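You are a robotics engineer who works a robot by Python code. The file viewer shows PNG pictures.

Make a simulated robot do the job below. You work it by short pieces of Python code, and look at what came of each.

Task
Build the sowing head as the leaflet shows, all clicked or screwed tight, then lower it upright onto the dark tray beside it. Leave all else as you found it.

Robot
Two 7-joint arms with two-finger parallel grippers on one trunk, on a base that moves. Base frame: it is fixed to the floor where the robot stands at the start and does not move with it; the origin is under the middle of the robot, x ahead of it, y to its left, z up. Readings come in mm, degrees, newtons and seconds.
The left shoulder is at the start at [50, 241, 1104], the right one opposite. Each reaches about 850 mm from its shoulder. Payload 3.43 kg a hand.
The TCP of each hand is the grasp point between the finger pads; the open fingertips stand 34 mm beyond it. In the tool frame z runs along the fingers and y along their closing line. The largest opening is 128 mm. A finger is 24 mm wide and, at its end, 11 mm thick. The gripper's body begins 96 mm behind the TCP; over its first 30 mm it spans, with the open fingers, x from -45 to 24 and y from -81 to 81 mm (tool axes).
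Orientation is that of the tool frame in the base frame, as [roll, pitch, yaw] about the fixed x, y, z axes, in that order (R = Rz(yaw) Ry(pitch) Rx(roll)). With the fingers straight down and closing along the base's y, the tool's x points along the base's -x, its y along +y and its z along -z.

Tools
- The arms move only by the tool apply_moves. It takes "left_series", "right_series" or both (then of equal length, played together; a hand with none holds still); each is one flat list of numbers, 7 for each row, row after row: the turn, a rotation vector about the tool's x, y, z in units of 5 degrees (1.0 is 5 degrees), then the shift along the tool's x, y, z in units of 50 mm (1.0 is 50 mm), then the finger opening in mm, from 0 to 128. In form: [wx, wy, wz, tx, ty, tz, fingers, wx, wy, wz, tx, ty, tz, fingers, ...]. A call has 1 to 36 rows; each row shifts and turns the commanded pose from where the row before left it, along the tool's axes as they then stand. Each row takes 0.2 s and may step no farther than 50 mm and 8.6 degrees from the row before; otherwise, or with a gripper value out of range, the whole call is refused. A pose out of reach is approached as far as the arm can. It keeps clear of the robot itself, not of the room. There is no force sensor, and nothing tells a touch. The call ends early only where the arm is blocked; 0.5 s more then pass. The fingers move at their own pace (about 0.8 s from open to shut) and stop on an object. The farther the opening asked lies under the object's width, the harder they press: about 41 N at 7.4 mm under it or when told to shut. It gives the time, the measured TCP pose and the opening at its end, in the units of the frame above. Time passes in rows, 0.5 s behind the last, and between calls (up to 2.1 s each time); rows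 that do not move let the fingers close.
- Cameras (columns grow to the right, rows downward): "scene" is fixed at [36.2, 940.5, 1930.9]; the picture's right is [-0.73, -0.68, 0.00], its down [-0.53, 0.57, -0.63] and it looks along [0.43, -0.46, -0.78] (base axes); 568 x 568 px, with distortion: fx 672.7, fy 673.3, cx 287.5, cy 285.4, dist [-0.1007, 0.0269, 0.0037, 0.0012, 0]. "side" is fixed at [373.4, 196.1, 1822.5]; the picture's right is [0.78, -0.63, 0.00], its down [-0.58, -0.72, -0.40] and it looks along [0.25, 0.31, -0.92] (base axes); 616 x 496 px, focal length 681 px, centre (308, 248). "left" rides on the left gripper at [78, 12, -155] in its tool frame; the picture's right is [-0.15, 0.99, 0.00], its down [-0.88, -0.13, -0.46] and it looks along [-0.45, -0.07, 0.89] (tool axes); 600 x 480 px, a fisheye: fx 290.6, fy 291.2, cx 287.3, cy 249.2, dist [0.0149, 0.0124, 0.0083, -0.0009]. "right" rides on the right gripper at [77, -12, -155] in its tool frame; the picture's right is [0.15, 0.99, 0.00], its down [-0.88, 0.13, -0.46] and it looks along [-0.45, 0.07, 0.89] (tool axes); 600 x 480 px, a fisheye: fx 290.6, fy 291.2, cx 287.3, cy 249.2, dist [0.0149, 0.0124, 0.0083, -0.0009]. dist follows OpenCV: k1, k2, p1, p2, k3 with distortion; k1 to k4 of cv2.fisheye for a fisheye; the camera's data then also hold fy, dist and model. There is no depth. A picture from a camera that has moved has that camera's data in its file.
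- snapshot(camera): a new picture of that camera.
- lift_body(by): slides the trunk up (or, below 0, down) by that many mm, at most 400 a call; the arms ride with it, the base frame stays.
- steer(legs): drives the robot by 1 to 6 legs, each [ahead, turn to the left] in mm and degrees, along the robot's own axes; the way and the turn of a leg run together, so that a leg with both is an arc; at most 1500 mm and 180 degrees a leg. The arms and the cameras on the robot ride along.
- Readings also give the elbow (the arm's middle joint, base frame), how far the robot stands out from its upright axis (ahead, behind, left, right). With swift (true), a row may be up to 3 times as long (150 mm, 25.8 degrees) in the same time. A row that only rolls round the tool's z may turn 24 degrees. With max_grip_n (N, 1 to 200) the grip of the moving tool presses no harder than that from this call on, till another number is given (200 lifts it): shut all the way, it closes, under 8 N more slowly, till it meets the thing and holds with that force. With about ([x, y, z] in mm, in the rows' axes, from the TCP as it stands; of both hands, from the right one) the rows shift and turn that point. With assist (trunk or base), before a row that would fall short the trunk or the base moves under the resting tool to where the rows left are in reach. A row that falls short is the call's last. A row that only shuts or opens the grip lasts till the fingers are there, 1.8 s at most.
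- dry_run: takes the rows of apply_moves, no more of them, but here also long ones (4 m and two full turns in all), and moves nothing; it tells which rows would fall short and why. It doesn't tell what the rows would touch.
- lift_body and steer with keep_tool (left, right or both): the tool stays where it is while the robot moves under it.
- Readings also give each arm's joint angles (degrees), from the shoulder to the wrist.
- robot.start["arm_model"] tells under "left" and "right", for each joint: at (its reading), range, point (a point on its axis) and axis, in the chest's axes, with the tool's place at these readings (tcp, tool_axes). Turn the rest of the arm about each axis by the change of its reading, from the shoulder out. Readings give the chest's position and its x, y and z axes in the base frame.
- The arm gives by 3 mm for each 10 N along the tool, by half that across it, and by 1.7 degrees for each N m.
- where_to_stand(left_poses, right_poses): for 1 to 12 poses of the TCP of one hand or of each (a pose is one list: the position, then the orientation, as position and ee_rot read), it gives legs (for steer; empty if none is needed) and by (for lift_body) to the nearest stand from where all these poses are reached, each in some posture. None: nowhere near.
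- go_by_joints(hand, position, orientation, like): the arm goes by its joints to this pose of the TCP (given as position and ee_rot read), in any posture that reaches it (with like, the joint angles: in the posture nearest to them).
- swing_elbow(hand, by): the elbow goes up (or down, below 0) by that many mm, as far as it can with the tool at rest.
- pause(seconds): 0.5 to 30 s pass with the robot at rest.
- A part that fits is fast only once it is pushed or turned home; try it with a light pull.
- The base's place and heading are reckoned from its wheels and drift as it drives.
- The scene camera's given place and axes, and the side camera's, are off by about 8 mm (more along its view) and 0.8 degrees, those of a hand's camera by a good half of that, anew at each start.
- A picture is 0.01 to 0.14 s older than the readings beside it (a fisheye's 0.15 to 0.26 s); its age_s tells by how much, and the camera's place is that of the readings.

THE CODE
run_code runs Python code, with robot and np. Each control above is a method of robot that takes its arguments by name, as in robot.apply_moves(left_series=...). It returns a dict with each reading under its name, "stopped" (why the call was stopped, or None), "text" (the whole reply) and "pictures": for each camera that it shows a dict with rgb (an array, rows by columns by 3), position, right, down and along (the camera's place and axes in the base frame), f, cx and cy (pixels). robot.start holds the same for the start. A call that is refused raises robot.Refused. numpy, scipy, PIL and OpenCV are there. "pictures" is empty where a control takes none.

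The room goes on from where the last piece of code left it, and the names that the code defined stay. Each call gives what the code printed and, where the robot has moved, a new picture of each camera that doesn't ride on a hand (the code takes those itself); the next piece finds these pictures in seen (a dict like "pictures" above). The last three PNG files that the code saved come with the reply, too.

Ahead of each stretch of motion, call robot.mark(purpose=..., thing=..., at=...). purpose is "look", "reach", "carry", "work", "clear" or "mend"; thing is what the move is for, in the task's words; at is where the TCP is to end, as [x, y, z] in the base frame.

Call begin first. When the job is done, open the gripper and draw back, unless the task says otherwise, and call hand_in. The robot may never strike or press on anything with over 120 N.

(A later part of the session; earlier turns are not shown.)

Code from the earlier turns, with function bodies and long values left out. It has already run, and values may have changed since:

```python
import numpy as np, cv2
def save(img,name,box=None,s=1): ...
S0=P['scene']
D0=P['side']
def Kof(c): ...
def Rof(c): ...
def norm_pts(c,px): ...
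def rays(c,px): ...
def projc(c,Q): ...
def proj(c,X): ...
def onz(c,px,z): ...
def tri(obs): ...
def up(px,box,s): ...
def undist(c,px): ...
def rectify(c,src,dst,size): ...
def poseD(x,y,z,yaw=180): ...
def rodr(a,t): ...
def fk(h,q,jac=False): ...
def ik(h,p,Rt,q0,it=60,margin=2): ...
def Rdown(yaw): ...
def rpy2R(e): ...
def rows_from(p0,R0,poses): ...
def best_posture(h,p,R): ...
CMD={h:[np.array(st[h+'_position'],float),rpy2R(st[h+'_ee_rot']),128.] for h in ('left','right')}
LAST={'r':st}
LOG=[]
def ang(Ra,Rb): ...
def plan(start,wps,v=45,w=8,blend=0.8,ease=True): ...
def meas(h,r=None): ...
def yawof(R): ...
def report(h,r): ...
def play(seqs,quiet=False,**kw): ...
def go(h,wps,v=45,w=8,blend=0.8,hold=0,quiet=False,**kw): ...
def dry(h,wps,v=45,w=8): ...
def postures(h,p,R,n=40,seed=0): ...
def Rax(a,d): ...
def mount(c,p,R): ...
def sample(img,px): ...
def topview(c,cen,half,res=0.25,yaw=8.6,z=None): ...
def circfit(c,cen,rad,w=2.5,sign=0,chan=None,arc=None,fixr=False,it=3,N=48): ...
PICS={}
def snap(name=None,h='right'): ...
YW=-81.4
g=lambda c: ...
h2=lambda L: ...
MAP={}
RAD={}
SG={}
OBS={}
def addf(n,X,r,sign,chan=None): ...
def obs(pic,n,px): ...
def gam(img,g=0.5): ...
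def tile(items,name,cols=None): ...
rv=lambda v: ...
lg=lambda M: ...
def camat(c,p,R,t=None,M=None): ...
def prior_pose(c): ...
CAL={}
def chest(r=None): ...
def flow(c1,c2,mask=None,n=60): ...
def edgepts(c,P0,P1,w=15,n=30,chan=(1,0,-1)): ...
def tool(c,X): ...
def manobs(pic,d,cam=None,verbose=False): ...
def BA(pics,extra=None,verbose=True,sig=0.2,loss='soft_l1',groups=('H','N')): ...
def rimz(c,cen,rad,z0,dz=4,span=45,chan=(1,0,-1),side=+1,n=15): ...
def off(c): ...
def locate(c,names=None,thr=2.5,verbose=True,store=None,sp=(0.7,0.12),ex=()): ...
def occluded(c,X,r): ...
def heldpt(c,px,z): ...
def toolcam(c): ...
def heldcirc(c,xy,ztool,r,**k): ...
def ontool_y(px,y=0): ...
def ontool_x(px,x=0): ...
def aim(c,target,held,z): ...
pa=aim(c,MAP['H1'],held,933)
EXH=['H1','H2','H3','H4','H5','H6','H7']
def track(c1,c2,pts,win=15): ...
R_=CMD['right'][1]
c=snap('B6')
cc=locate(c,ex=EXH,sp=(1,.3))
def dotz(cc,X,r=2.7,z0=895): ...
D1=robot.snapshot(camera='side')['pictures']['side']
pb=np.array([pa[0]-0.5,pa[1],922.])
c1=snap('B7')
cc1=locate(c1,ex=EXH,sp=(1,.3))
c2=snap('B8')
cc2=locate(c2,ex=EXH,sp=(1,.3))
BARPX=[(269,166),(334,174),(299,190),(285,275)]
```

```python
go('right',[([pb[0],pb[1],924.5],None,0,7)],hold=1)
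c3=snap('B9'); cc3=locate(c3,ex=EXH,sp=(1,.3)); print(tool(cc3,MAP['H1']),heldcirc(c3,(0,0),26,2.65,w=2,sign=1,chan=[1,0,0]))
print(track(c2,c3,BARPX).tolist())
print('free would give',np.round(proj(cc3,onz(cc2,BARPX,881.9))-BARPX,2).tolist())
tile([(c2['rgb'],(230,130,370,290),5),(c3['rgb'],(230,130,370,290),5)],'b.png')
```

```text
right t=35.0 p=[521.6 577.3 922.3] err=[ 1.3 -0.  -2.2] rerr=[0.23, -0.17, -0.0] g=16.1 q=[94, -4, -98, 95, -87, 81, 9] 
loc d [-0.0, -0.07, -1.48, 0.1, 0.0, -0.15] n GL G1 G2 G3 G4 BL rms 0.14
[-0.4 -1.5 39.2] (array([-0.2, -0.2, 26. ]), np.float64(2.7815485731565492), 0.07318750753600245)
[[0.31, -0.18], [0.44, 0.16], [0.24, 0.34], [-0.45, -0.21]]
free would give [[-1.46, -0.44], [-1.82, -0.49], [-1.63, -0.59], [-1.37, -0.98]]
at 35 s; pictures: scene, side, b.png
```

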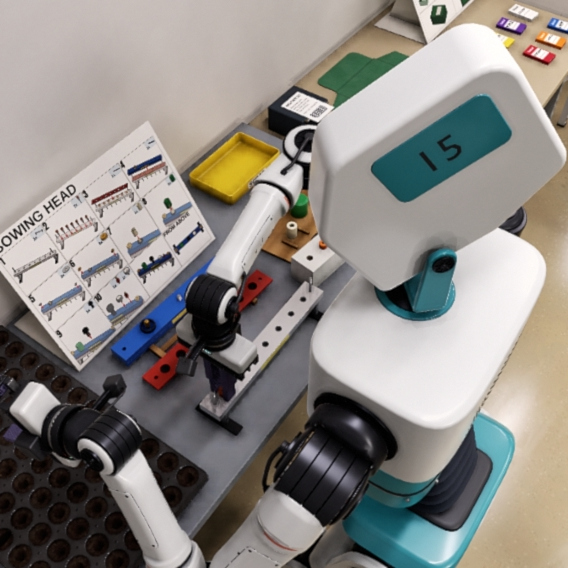

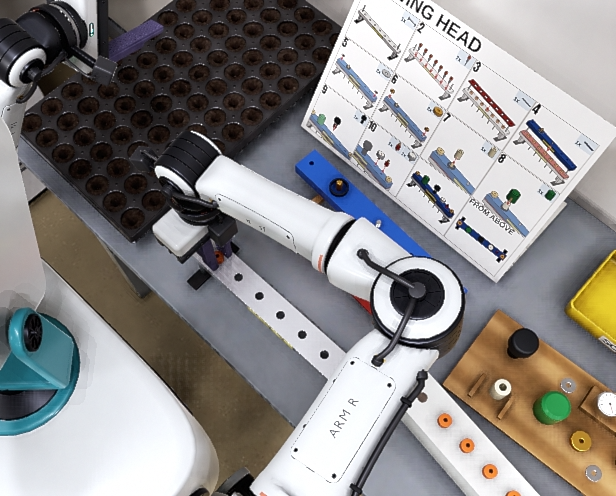

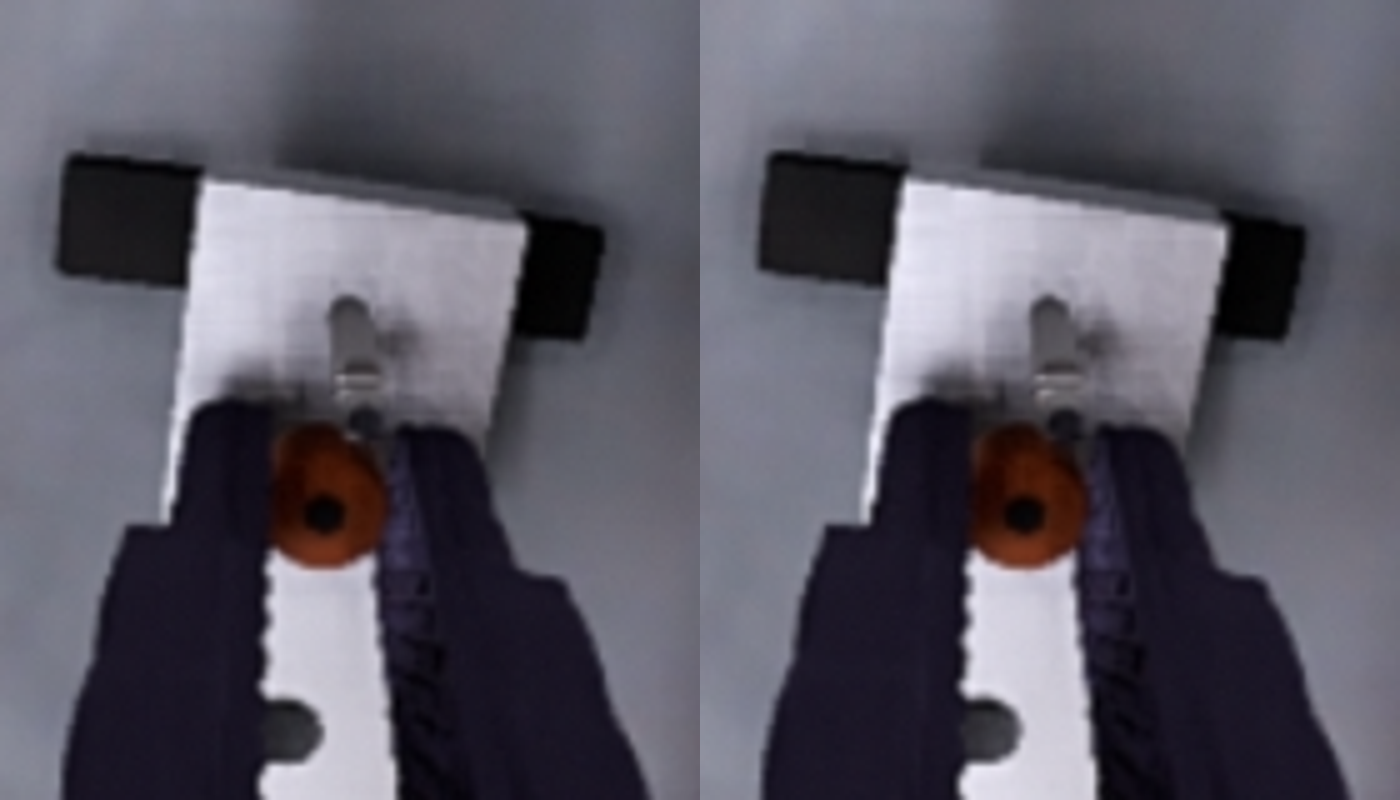

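```python
RW=Rdown(YW)
for i in (6,7):
    MAP[f'N{i}']=MAP['N5']+(MAP['N5']-MAP['N2'])/3*(i-5); RAD[f'N{i}']=2.65; SG[f'N{i}']=SG['N5']
for i in (6,7): print(tri([(CAL['S0'],OBS[('S0',f'N{i}')]),(dict(position=MAP[f'N{i}']+[0,0,500],right=[1,0,0],down=[0,-1,0],along=[0,0,-1],f=500,cx=0,cy=0),(0,0))]),MAP[f'N{i}'],onz(CAL['S0'],OBS[('S0',f'N{i}')],896))
FEAT=[n for n in MAP if n[0] in 'GB' or (n[0]=='N' and n!='N1')]
def release(z_rest,g,hold=0):
    p=CMD['right'][0].copy(); p[2]=z_rest; R=CMD['right'][1]
    return play({'right':[(p,R,0),(p,R,g)]+[(p,R,g)]*hold},quiet=True)
def pick_needle(i):
    n=f'N{i}'; N=MAP[n]; p0=CMD['right'][0].copy()
    pg=np.array([N[0]-0.6,N[1]-0.3,922.])
    robot.mark(purpose='reach',thing=f'needle {i}',at=pg.round().tolist())
    s=plan(CMD['right'],[(p0+[0,0,22],None,32,30),(p0+[8,-25,52],None,34),(pg+[0,30,48],None,34),(pg+[0,0,24],None,32,35),(pg,None,30,14)],v=48,blend=0.8)
    s+=[(pg,RW,30),(pg,RW,0),(pg,RW,0)]
    play({'right':s})
    if n in FEAT: FEAT.remove(n)
    c=snap(f'P{i}'); cc=locate(c,store=f'P{i}')
    zt=cc['P'][0][2]-N[2]; hd=heldcirc(c,(0,0),zt,2.7,w=2.2,sign=1,chan=[1,0,0]); print('held',hd,'expected',tool(cc,N))
    return hd[0],pg
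robot.mark(purpose='clear',thing='needle 1',at=[521,577,940])
release(920,28)
held,pg=pick_needle(2)
save(PICS['P2']['rgb'],'a.png',None,1.5)
```

```text
(array([621.8,  27.4, 895.4]), array([0.1, 0.1])) [621.9  27.5 896. ] [[621.4  27.9 896. ]]
(array([622.6, -14.6, 895.4]), array([0.2, 0.2])) [622.4 -14.7 896. ] [[622.4 -13.9 896. ]]
right t=40.0 p=[619.4 195.9 922.4] err=[0.2 0.3 0.4] rerr=[-0.23, 0.17, 0.2] g=16.3 q=[95, 68, -101, 123, -91, 84, -36] 
loc d [0.08, 0.17, 0.31, 0.04, -0.07, -0.01] n GR G7 G6 BR B2 B1 rms 0.09
held (array([-1.3, -0.1, 26.8]), np.float64(2.751919833204238), 0.062256844113868226) expected [-0.8  0.2 26.8]
at 40 s; pictures: scene, side, a.png
```

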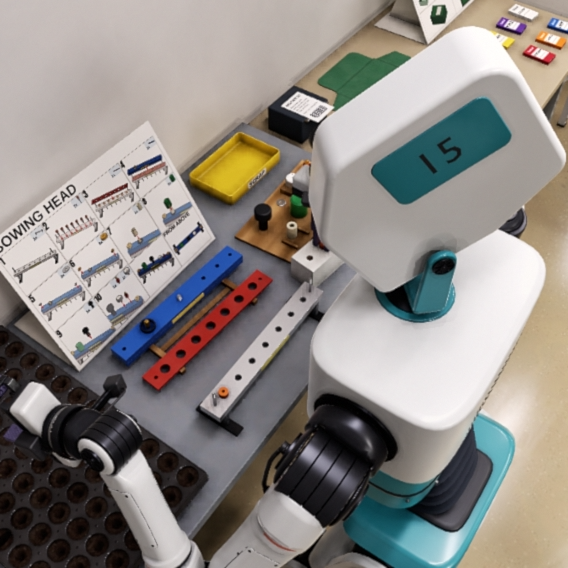

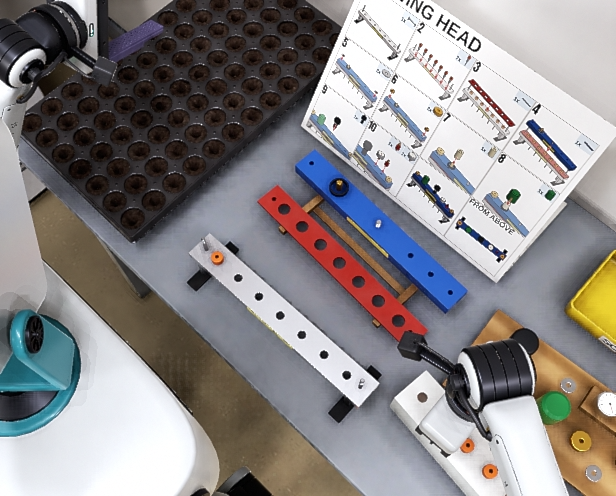

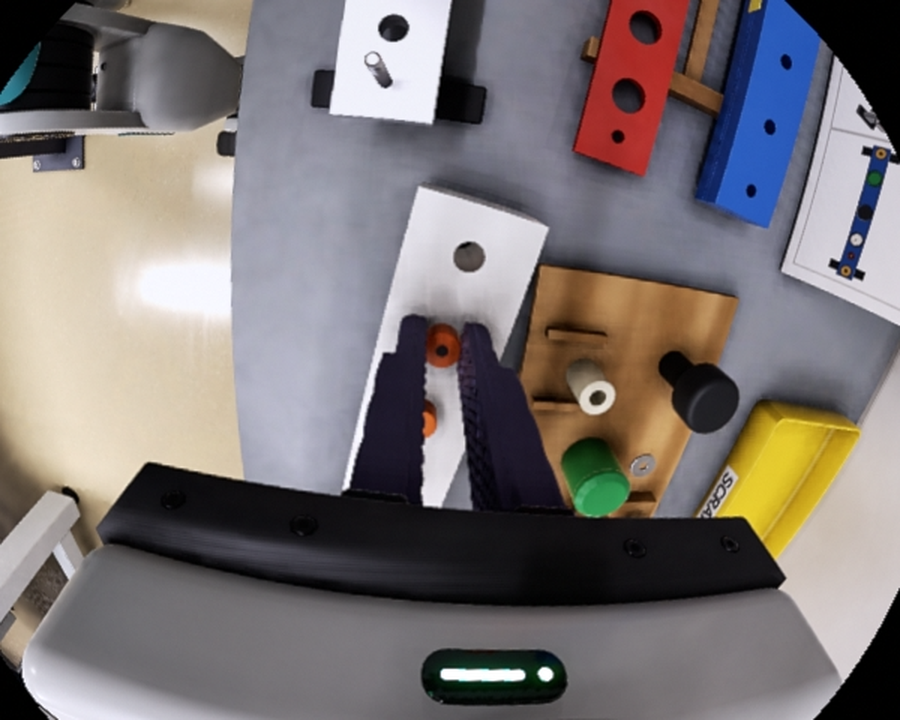

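```python
ZB=881.9
def carry_needle(i,held,pg):
    H=MAP[f'H{i}']; t=H-RW@held
    robot.mark(purpose='carry',thing=f'needle {i}',at=[round(t[0]),round(t[1]),921])
    via=[([608,296,1000],None,0)] if i>=3 else []
    go('right',[(pg+[0,0,25],None,0,25),(pg+[0,0,80],None,0)]+via+[([t[0],t[1],1000],None,0)],v=48,hold=1,blend=0.7)
    c=snap(f'V{i}'); cc=locate(c,store=f'V{i}')
    X,r_,e=circfit(cc,H,6.2,w=3,sign=1,arc=[(-45,235)])
    zt=held[2]; hd=heldcirc(c,held[:2],zt,2.7,w=2.2,sign=1,chan=[1,0,0])[0]
    print('hole',X,X-H,round(r_,2),round(e,2),'in tool',tool(cc,X),'held',hd)
    save(c['rgb'],'a.png',(230,130,370,270),5)
    return cc,X,hd
cc,X,held=carry_needle(2,held,pg)
```

```text
right t=42.8 p=[524.  539.  999.8] err=[-3.   2.1 -0.2] rerr=[-0.13, 0.18, 0.2] g=16.3 q=[103, 3, -92, 102, -78, 86, 8] 
loc d [0.84, 0.07, -0.12, 0.02, -0.03, -0.09] n GL G1 G2 G3 G4 BL rms 0.11
hole [527.6 535.4 881.9] [ 0.6 -0.2  0. ] 6.17 0.07 in tool [ -4.4   2.4 116.8] held [-1.3 -0.2 26.8]
at 43 s; pictures: scene, side, a.png
```

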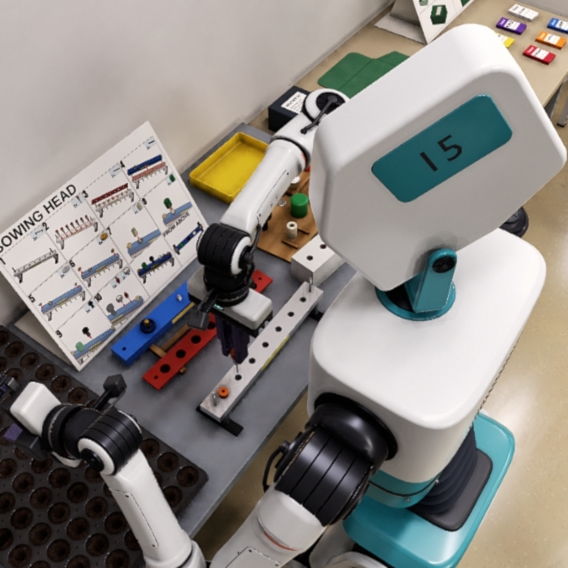

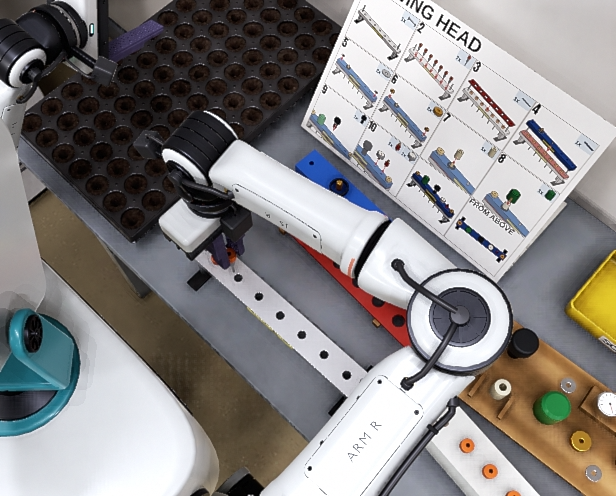

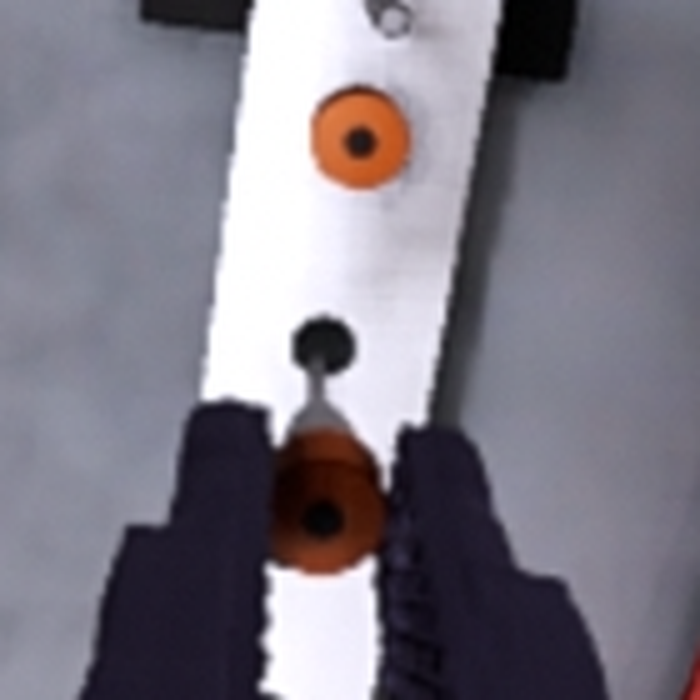

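```python
def sync(cc):
    h=cc['hand']; p,R=cc['P']; e=lg(meas(h)[1]@CMD[h][1].T)
    CMD[h][0]=p.copy(); CMD[h][1]=Rax('z',e[2])@CMD[h][1]
def barcheck(c2,c3,cc2,cc3,z=ZB,pts=None):
    """how far the bar's edges moved in the picture against what a resting bar would do"""
    if pts is None:
        g1=cv2.cvtColor(c2['rgb'],cv2.COLOR_RGB2GRAY); m=np.zeros_like(g1); m[20:195,265:335]=255
        pts=cv2.goodFeaturesToTrack(g1,8,0.05,8,mask=m)[:,0]
    pts=np.array(pts,float)
    print('moved',track(c2,c3,pts).tolist()); print('if free',np.round(proj(cc3,onz(cc2,pts,z))-pts,2).tolist(), 'dz',round(cc3['P'][0][2]-cc2['P'][0][2],1))
def insert_needle(i,cc,X,held):
    sync(cc); t=X-RW@[held[0],held[1],0]; zs=ZB+11.7+held[2]     # TCP height when home
    robot.mark(purpose='work',thing=f'needle {i}',at=[round(t[0]),round(t[1]),round(zs)])
    xy=[t[0],t[1]]
    go('right',[([*xy,985],RW,0,20),([*xy,zs+20],None,0,28),([*xy,zs+2],None,0,10),([*xy,zs-10],None,0,5)],hold=1)
    c2=snap(f'Q{i}'); cc2=locate(c2,sp=(1,.3)); print('home z',round(zs,1),'hole in tool',tool(cc2,X),'held',heldcirc(c2,held[:2],held[2],2.7,w=2.2,sign=1,chan=[1,0,0])[0])
    go('right',[([*xy,zs+5],None,0,8)],hold=1)
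    c3=snap(f'U{i}'); cc3=locate(c3,sp=(1,.3))
    barcheck(c2,c3,cc2,cc3)
    tile([(c2['rgb'],(230,60,370,290),4),(c3['rgb'],(230,60,370,290),4)],'b.png')
    return zs
zs=insert_needle(2,cc,X,held)
```

```text
right t=44.6 p=[527.5 537.5 920.5] err=[-0.1  0.8 10.1] rerr=[0.3, 0.04, -0.2] g=16.3 q=[96, 3, -101, 103, -86, 78, 9] 
loc d [0.16, -1.05, -0.4, 0.12, -0.2, -0.17] n GL G1 G2 G3 G4 BL rms 0.11
home z 920.4 hole in tool [-1.4 -0.1 37.9] held [-1.3 -0.2 26.8]
right t=45.6 p=[528.7 535.9 924.8] err=[ 1.1 -0.8 -0.6] rerr=[0.15, 0.33, -0.5] g=16.3 q=[97, 3, -100, 103, -86, 79, 9] 
loc d [0.5, -0.61, -1.7, 0.23, -0.1, -0.09] n GL G1 G2 G3 G4 BL rms 0.14
moved [[0.14, -0.74], [0.06, -1.2], [-1.05, -1.68], [0.03, -1.22], [-0.87, -1.35], [-1.06, -1.7], [-0.32, -1.96], [-1.15, -1.72]]
if free [[-1.0, -1.72], [-0.92, -1.93], [-1.44, -2.35], [-0.85, -2.33], [-1.4, -2.21], [-1.55, -2.27], [-1.13, -2.67], [-1.54, -2.4]] dz 3.3
at 46 s; pictures: scene, side, b.png
```

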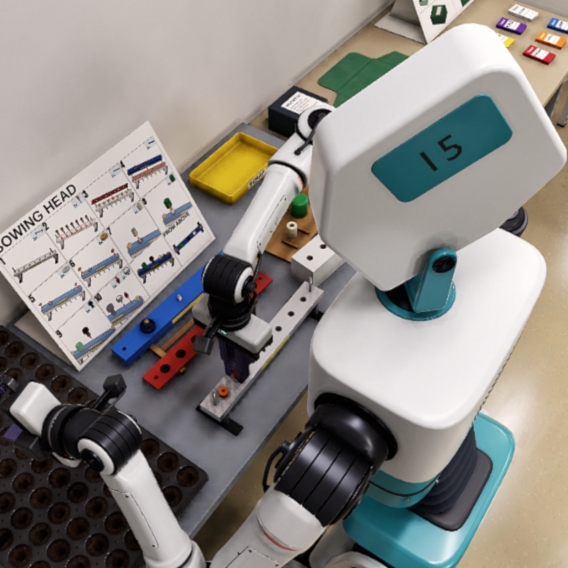

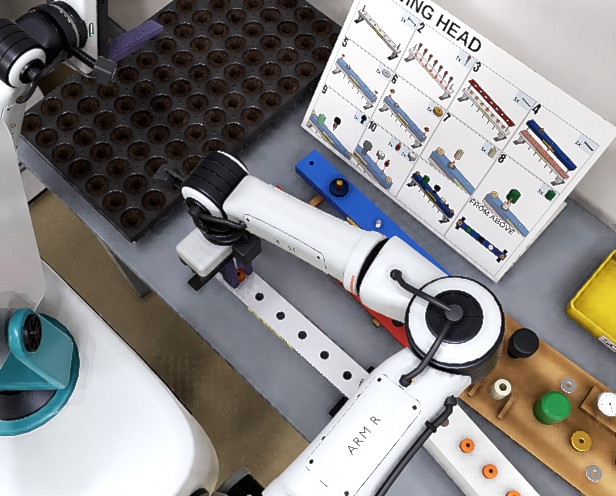

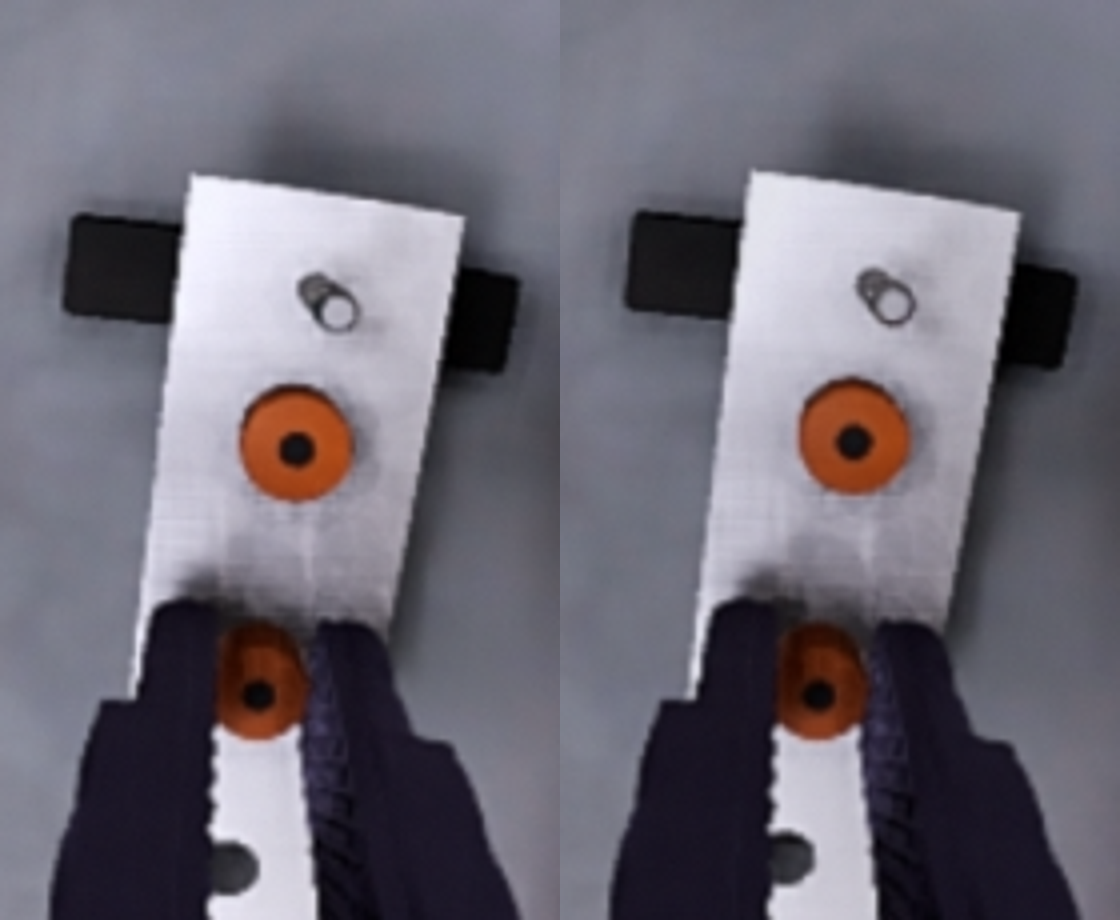

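```python
def relz(c,i):
    # bar features in the tool frame
    out={}
    return out
for a,b,pt in (('B3','B4',(286,279)),('B4','B5',(286,279)),('B7','B8',(287,276)),('B8','B9',(287,276)),('Q2','U2',(287,277))):
    print(a,b,track(PICS[a],PICS[b],[pt],win=17).tolist(),'cam dz',round(PICS[b]['position'][2]-PICS[a]['position'][2],1),'tcp dz',round(PICS[b]['tcp'][0][2]-PICS[a]['tcp'][0][2],1))
    m=np.zeros((480,600),np.uint8); m[130:320,380:560]=255
    p,q=flow(PICS[a],PICS[b],m); print('   table flow',np.round(np.median(q-p,0),2).tolist())
for k in ('B3','B4','B5','B7','B8','B9','Q2','U2'):
    X_,r_,e=circfit(toolcam(PICS[k]),[42.4,0,-38],6.2,w=3,sign=1,arc=[(20,160)],fixr=True); print(k,np.round(X_,2).tolist(),heldcirc(PICS[k],(0,0),26,2.7,w=2.5,sign=1,chan=[1,0,0])[0])
Dn=robot.snapshot(camera='side')['pictures']['side']; Sn=robot.snapshot(camera='scene')['pictures']['scene']
print('side',track(D0,Dn,[(258,296),(279,315),(301,335),(323,354),(346,375),(338,418)],11).tolist())
print('scene',track(S0,Sn,[(237,435),(220,419),(252,360),(265,344),(278,329),(291,314)],11).tolist())
```

```text
B3 B4 [[0.27, 1.96]] cam dz -0.3 tcp dz 0.0
   table flow [0.8199999928474426, 1.1200000047683716]
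B4 B5 [[-0.11, -2.87]] cam dz 3.3 tcp dz 4.4
   table flow [-1.809999942779541, -2.069999933242798]
B7 B8 [[0.7, 1.13]] cam dz -0.6 tcp dz -1.8
   table flow [0.46000000834465027, 0.3799999952316284]
B8 B9 [[-0.36, -0.16]] cam dz 2.2 tcp dz 3.0
   table flow [-0.7300000190734863, -0.4000000059604645]
Q2 U2 [[-0.39, -2.41]] cam dz 4.8 tcp dz 4.3
   table flow [-0.7300000190734863, -1.6699999570846558]
B3 [43.31, 0.17, -38.0] [-2.   0.1 26. ]
B4 [44.89, 0.14, -38.0] [-2.   0.1 26. ]
B5 [42.44, -0.5, -38.0] [-2.   0.1 26. ]
B7 [41.62, -0.97, -38.0] [-0.2 -0.2 26. ]
B8 [42.61, -0.2, -38.0] [-0.1 -0.2 26. ]
B9 [42.46, -0.42, -38.0] [-0.2 -0.2 26. ]
Q2 [43.33, 0.17, -38.0] [-0.9 -0.3 26. ]
U2 [41.01, -1.03, -38.0] [-0.9 -0.2 26. ]
side [[0.88, -0.25], [0.69, -0.01], [0.66, 0.0], [0.56, 0.15], [0.55, 0.2], [-6.81, -5.4]]
scene [[-0.03, 0.75], [-1.15, -2.01], [0.81, -4.2], [3.15, -2.68], [-0.18, -0.47], [-0.02, -0.45]]
at 46 s; pictures: none, as the robot has not moved
```

```python
SEEN={}
robot.mark(purpose='mend',thing='needle 2',at=[528,536,921])
p=CMD['right'][0].copy()
go('right',[([p[0],p[1],952],None,0,16)],hold=1)
c=snap('W2'); cc=locate(c)
X3,r_,e=circfit(cc,MAP['H3'],6.2,w=3,sign=1,arc=[(-80,90)],fixr=True); print('H3',X3,X3-MAP['H3'],e)
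X1,r_,e=circfit(cc,[*MAP['H1'][:2],893.6],2.7,w=2.5,sign=1,chan=[1,0,0]); print('N1',X1,X1-MAP['H1'],e)
X2,r_,e=circfit(cc,MAP['H2'],6.2,w=3,sign=1,arc=[(0,200)],fixr=True); print('H2',X2,X2-MAP['H2'],e,tool(cc,X2))
save(c['rgb'],'a.png',(230,90,370,290),6)
```

```text
right t=46.5 p=[531.2 534.  953.4] err=[ 3.6 -2.7  1.4] rerr=[-0.11, 0.08, -0.4] g=16.3 q=[99, 4, -97, 103, -82, 82, 8] 
loc d [-0.12, -0.18, -3.99, 0.04, 0.05, -0.15] n GL G1 G2 G3 G4 BL rms 0.12
H3 [534.1 493.5 881.9] [ 0.8 -0.2  0. ] 0.08904860598857667
N1 [521.9 577.5 893.6] [ 1.3  0.  11.7] 0.07386083602783033
H2 [527.9 535.5 881.9] [ 0.9 -0.1  0. ] 0.07356942422813084 [ 1.8 -2.1 66.6]
at 47 s; pictures: scene, side, a.png
```

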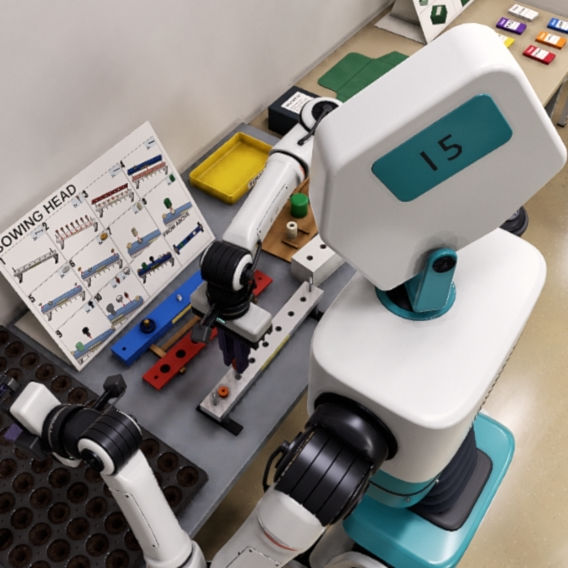

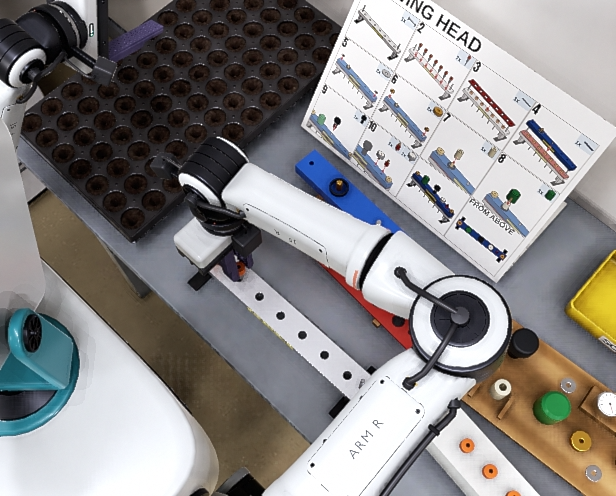

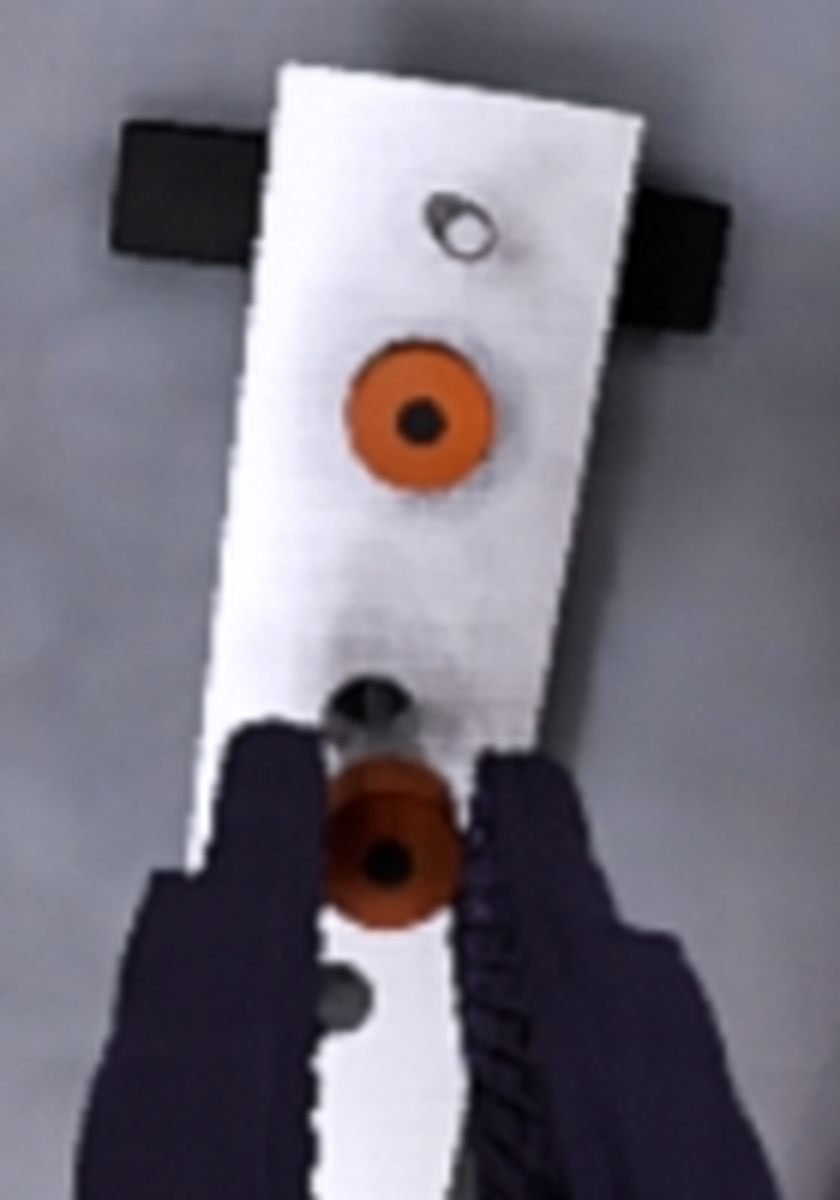

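```python
for k in range(2):
    r=robot.pause(seconds=0.5); LAST['r']=r; report('right',r); print(r['chest position'],r['right_elbow'])
    c=snap('W2'); cc=locate(c); print(cc['P'][0])
for l in LOG[-14:]: print(l[5],l[1],l[3]-l[1],np.round(lg(l[4]@l[2].T),2).tolist())
```

```text
right t=47.0 p=[531.  534.3 952.9] err=[ 3.4 -2.4  0.9] rerr=[-0.13, 0.18, -0.4] g=16.3 q=[99, 4, -97, 103, -82, 82, 8] 
[209.9, 431.4, 1184.8] [595.3, 244.3, 1229.4]
loc d [0.46, -0.57, 0.18, 0.04, -0.07, -0.15] n GL G1 G2 G3 G4 BL rms 0.08
[530.7 534.  952.2]
right t=47.5 p=[531.2 534.6 952. ] err=[ 3.6 -2.1  0. ] rerr=[-0.13, 0.18, -0.4] g=16.3 q=[99, 4, -97, 103, -82, 82, 8] 
[209.9, 431.4, 1184.8] [595.3, 244.3, 1229.4]
loc d [0.23, -0.61, 0.27, 0.0, -0.07, -0.12] n GL G1 G2 G3 G4 BL rms 0.13
[530.5 534.1 951.8]
26.9 [520.8 577.3 933.7] [-0.1  0.4 -1.8] [0.11, -0.08, -0.0]
28.0 [520.8 577.3 916. ] [-0.8  0.5 -0.1] [-0.0, 0.0, 0.0]
28.9 [520.8 577.3 908. ] [-0.7  0.5  7.9] [0.11, -0.08, -0.0]
30.0 [520.8 577.3 921.5] [ 0.1  0.8 -1.2] [0.11, -0.08, -0.0]
31.5 [520.8 577.3 922. ] [ 0.8  0.6 -0.8] [0.11, -0.08, -0.0]
32.9 [520.3 577.3 922. ] [ 0.8  0.7 -0.9] [0.11, -0.08, -0.0]
34.0 [520.3 577.3 910. ] [ 0.9 -0.3  9.3] [0.3, 0.05, 0.1]
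35.0 [520.3 577.3 924.5] [ 1.3 -0.  -2.2] [0.23, -0.17, -0.0]
36.1 [520.3 577.3 920. ] [ 1.7 -0.4 -0.8] [0.04, 0.41, 0.0]
40.0 [619.2 195.6 922. ] [0.2 0.3 0.4] [-0.23, 0.17, 0.2]
42.8 [ 527.   536.9 1000. ] [-3.   2.1 -0.2] [-0.13, 0.18, 0.2]
44.6 [527.6 536.7 910.4] [-0.1  0.8 10.1] [0.3, 0.04, -0.2]
45.6 [527.6 536.7 925.4] [ 1.1 -0.8 -0.6] [0.15, 0.33, -0.5]
46.5 [527.6 536.7 952. ] [ 3.6 -2.7  1.4] [-0.11, 0.08, -0.4]
at 48 s; pictures: scene, side
```

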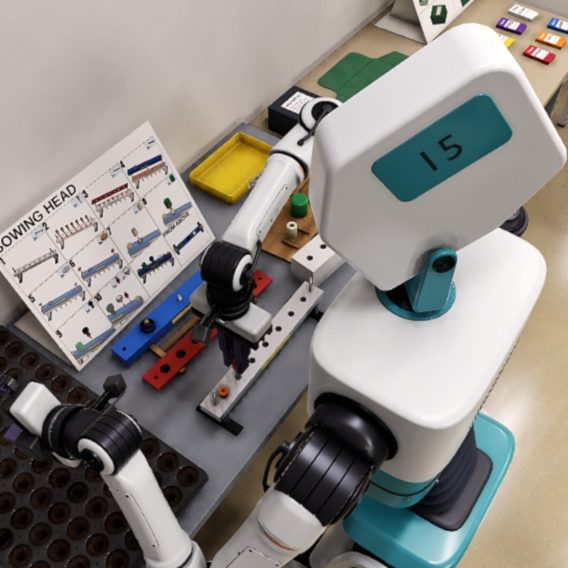

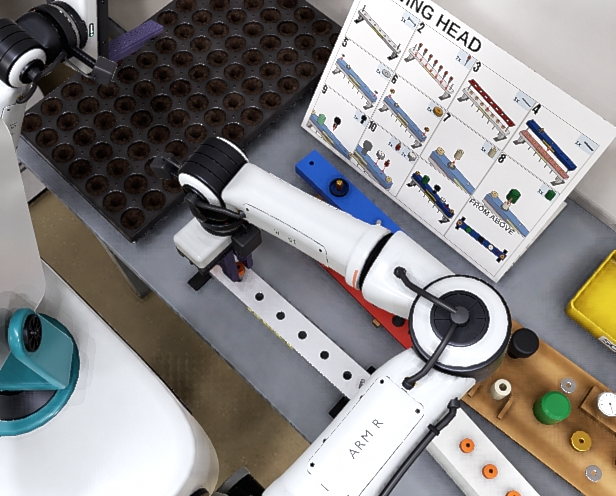

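```python
def rest(name=None,h='right',t=0.5,rep=False):
    r=robot.pause(seconds=t); LAST['r']=r
    if rep: report(h,r)
    if name:
        SEEN[name]={k:robot.snapshot(camera=k)['pictures'][k] for k in ('scene','side')}
    return snap(name,h)
X2,r_,e=circfit(cc,MAP['H2'],6.2,w=3,sign=1,arc=[(0,200)],fixr=True); print('H2',X2,X2-MAP['H2'],e,tool(cc,X2))
X3,r_,e=circfit(cc,MAP['H3'],6.2,w=3,sign=1,arc=[(-80,90)],fixr=True); print('H3',X3,X3-MAP['H3'],e)
X1,r_,e=circfit(cc,[*MAP['H1'][:2],893.6],2.7,w=2.5,sign=1,chan=[1,0,0]); print('N1',X1,X1-MAP['H1'],e)
sync(cc)
def gapm(c,zt=26.):
    """in-hand spacing of next hole and held needle: larger = deeper"""
    X_,r_,e=circfit(toolcam(c),[42.4,0,-38],6.2,w=3,sign=1,arc=[(20,160)],fixr=True)
    hd=heldcirc(c,(0,0),26,2.7,w=2.5,sign=1,chan=[1,0,0])[0]
    return round(X_[0]+hd[0]+0.19*(zt-26),2),np.round(X_[:2],2).tolist(),np.round(hd[:2],2).tolist()
t=X2-RW@[held[0],held[1],0]; xy=[t[0],t[1]]; print(xy,zs)
robot.mark(purpose='work',thing='needle 2',at=[528,537,920])
go('right',[([*xy,945],RW,0,12),([*xy,zs+2],None,0,12),([*xy,zs-1],None,0,5)],quiet=True)
c=rest('Q2a',rep=True); cc=locate(c); print(gapm(c,26.8))
go('right',[([*xy,zs-11],None,0,5)],quiet=True)
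c2=rest('Q2',rep=True); cc2=locate(c2,sp=(1,.3)); print(gapm(c2,26.8))
```

```text
H2 [528.  535.5 881.9] [ 1.  -0.1  0. ] 0.10904466549982494 [ 1.8 -2.2 69.9]
H3 [534.1 493.4 881.9] [ 0.8 -0.3  0. ] 0.12281439586947851
N1 [521.9 577.3 893.6] [ 1.3 -0.2 11.7] 0.05955601634067342
[np.float64(528.0568868874209), np.float64(536.8193575319774)] 920.351340697408
right t=49.1 p=[528.7 535.6 920.3] err=[ 0.6 -1.2  0.9] rerr=[-0.41, 0.04, 0.1] g=16.3 q=[96, 2, -100, 102, -86, 79, 9] 
loc d [-0.29, -0.03, -0.08, 0.12, -0.03, -0.17] n GL G1 G2 G3 G4 BL rms 0.12
(np.float64(42.1), [42.96, -0.49], [-1.01, -0.2])
right t=50.4 p=[527.7 537.2 919.2] err=[-0.4  0.4  9.8] rerr=[-0.51, 0.02, 0.2] g=16.3 q=[96, 2, -100, 102, -86, 79, 8] 
loc d [0.01, -0.78, -0.36, 0.1, -0.26, -0.23] n GL G1 G2 G3 G4 BL rms 0.1
(np.float64(42.1), [43.02, -0.63], [-1.07, -0.2])
at 50 s; pictures: scene, side
```

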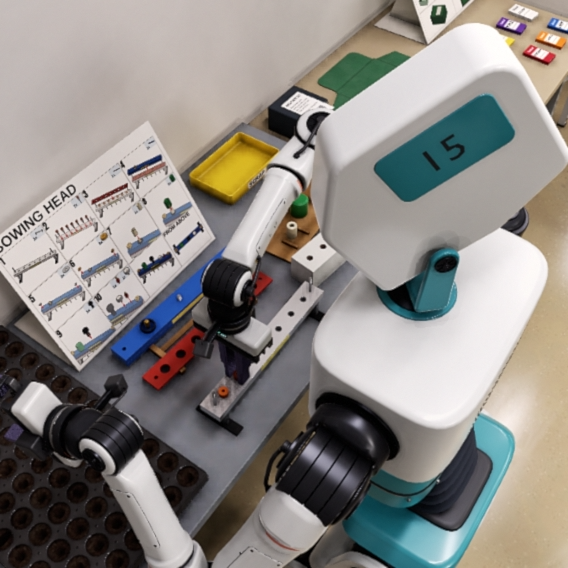

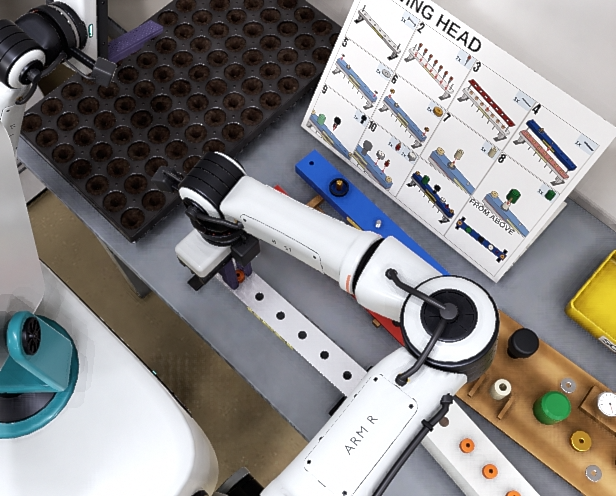

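```python
go('right',[([*xy,zs+4],None,0,8)],quiet=True)
c3=rest('U2',rep=True); cc3=locate(c3,sp=(1,.3)); print(gapm(c3,26.8))
barcheck(c2,c3,cc2,cc3)
for k,pts in (('side',[(258,296),(279,315),(301,335),(323,354),(195,282)]),('scene',[(237,435),(220,419),(223,392),(204,406)])):
    print(k,track(SEEN['Q2'][k],SEEN['U2'][k],pts,11).tolist())
```

```text
right t=51.8 p=[526.1 537.5 924.7] err=[-2.   0.7  0.3] rerr=[-0.21, 0.07, -0.0] g=16.3 q=[96, 2, -100, 103, -86, 79, 9] 
loc d [0.23, -0.63, -0.24, 0.11, -0.19, 0.02] n GL G1 G2 G3 G4 BL rms 0.09
(np.float64(40.22), [41.17, -0.39], [-1.1, -0.18])
moved [[0.89, 1.27], [0.91, 0.74], [1.06, 0.44], [-0.04, -0.1], [0.0, 0.27], [1.36, -1.75], [-0.03, -0.13], [0.09, -0.12]]
if free [[1.89, 1.03], [1.96, 0.73], [1.97, 0.1], [0.98, 0.2], [1.1, 0.39], [1.92, 0.31], [0.77, 0.16], [1.03, -0.23]] dz 4.6
side [[-0.11, 0.03], [-0.08, 0.13], [-0.01, 0.01], [-0.04, -0.02], [-0.16, -0.07]]
scene [[0.21, 0.13], [0.4, 0.29], [-0.0, 0.08], [0.13, 0.09]]
at 52 s; pictures: scene, side
```

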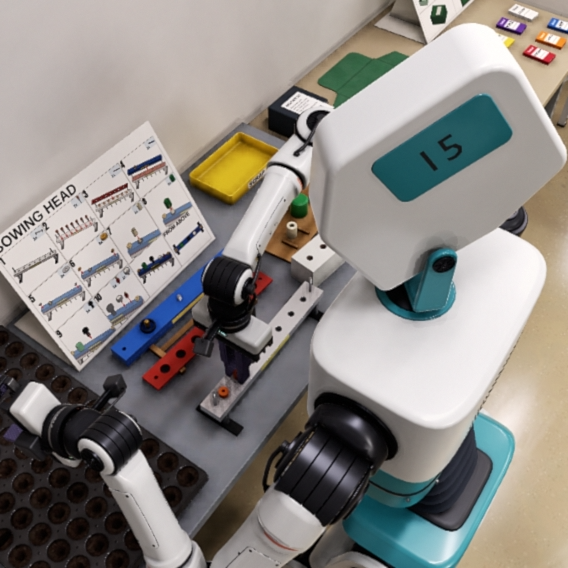

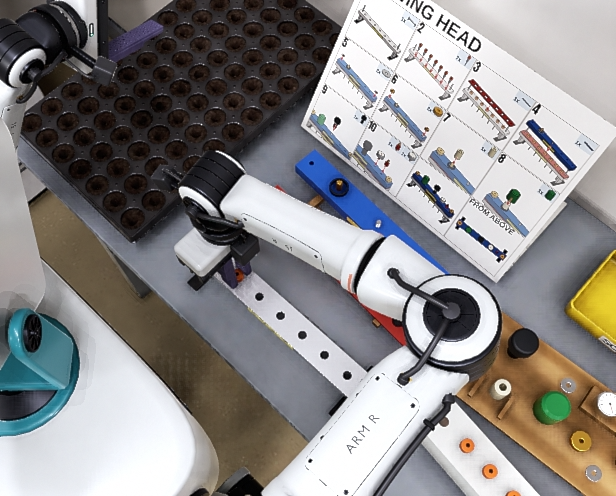

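```python
def twist_rows(axis_xy,held_xy,y0,y1,z0,z1,g,step=20):
    n=int(np.ceil(abs(y1-y0)/step)); out=[]
    for k in range(1,n+1):
        R=Rdown(y0+(y1-y0)*k/n); p=np.array([*axis_xy,0.])-R@[held_xy[0],held_xy[1],0]; p[2]=z0+(z1-z0)*k/n; out.append((p,R,g))
    return out
robot.mark(purpose='work',thing='needle 2',at=[528,537,920])
go('right',[([*xy,zs-15],None,0,6)],quiet=True)
c2=rest('Q2b',rep=True); print(gapm(c2,26.8))
ax=(np.array([*xy,0])+RW@[held[0],held[1],0])[:2]
s=plan(CMD['right'],[([*xy,zs-4],None,0,8)])+twist_rows(ax,held,YW,YW-120,zs-4,zs-4,0,step=8)
print(robot.dry_run(right_series=rows_from(CMD['right'][0],CMD['right'][1],s))['text'])
play({'right':s}); c2=rest('Q2c',rep=True); save(c2['rgb'],'a.png',None,1.5)
```

```text
right t=53.4 p=[527.3 537.  916.5] err=[-0.8  0.2 11.1] rerr=[-0.28, -0.14, 0.0] g=16.3 q=[96, 2, -101, 102, -86, 79, 9] 
(np.float64(42.81), [45.68, -0.25], [-3.02, 0.05])
every row is in reach
right t=57.4 p=[529.  534.6 917.3] err=[-0.2 -0.2  0.9] rerr=[0.13, 0.06, -0.0] g=16.3 q=[99, 2, -103, 103, -84, 76, 128] 
right t=57.9 p=[529.1 534.6 917.3] err=[-0.1 -0.2  0.9] rerr=[0.13, 0.06, -0.0] g=16.3 q=[99, 2, -103, 103, -84, 76, 129]
at 58 s; pictures: scene, side, a.png
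```

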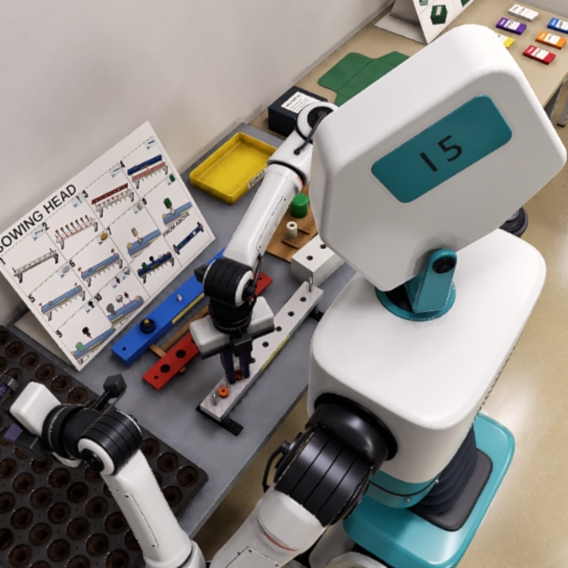

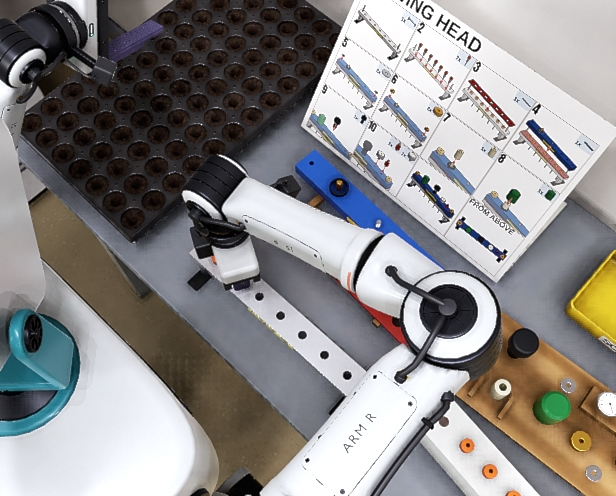

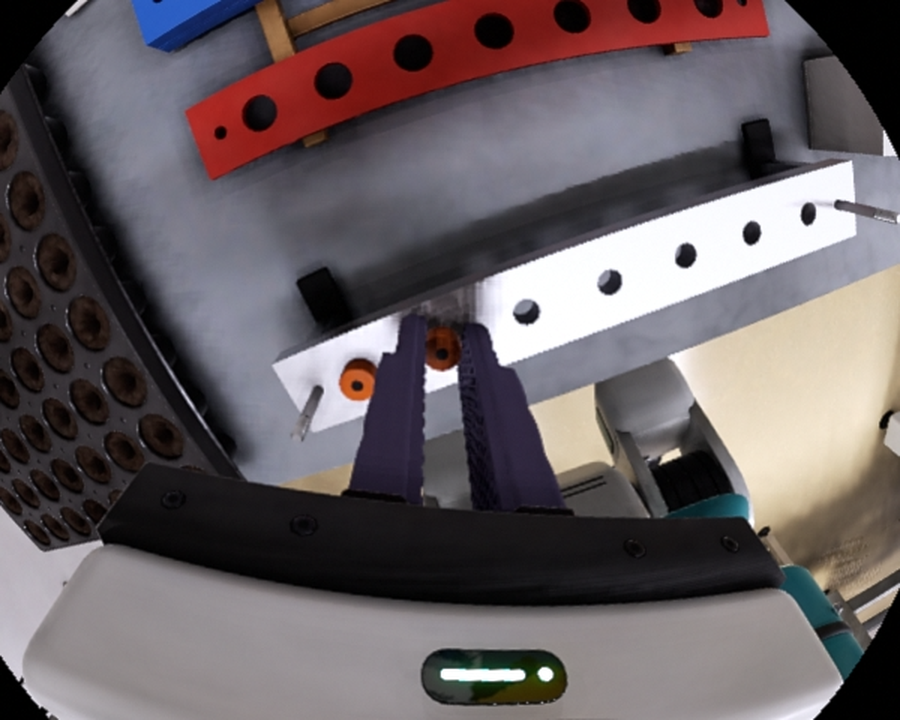

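```python
cc2=locate(c2,store='Q2c',sp=(0.8,.2))
p=CMD['right'][0].copy()
go('right',[([p[0],p[1],922.5],None,0,6)],quiet=True)
c3=rest('U2c',rep=True); cc3=locate(c3,store='U2c',sp=(0.8,.2))
barcheck(c2,c3,cc2,cc3,pts=[(183,241),(351,208),(406,188),(456,170),(238,256)])
tile([(c2['rgb'],(170,170,370,300),4),(c3['rgb'],(170,170,370,300),4)],'a.png')
```

```text
loc d [0.16, -0.11, 0.49, -0.02, -0.08, -0.18] n GL G1 G2 G3 G4 rms 0.08
right t=59.1 p=[528.9 535.3 923.6] err=[-0.3  0.5  1.1] rerr=[0.13, 0.06, -0.0] g=16.3 q=[99, 2, -102, 103, -83, 76, 128] 
loc d [0.7, -0.4, 0.58, -0.04, -0.15, -0.13] n GL G1 G2 G3 G4 rms 0.07
moved [[3.22, -3.46], [-1.11, -2.47], [-2.36, -1.7], [-3.54, -1.22], [2.14, -3.93]]
if free [[3.28, -3.35], [-0.93, -2.44], [-2.43, -1.81], [-3.6, -1.25], [1.99, -3.66]] dz 6.3
at 59 s; pictures: scene, side, a.png
```

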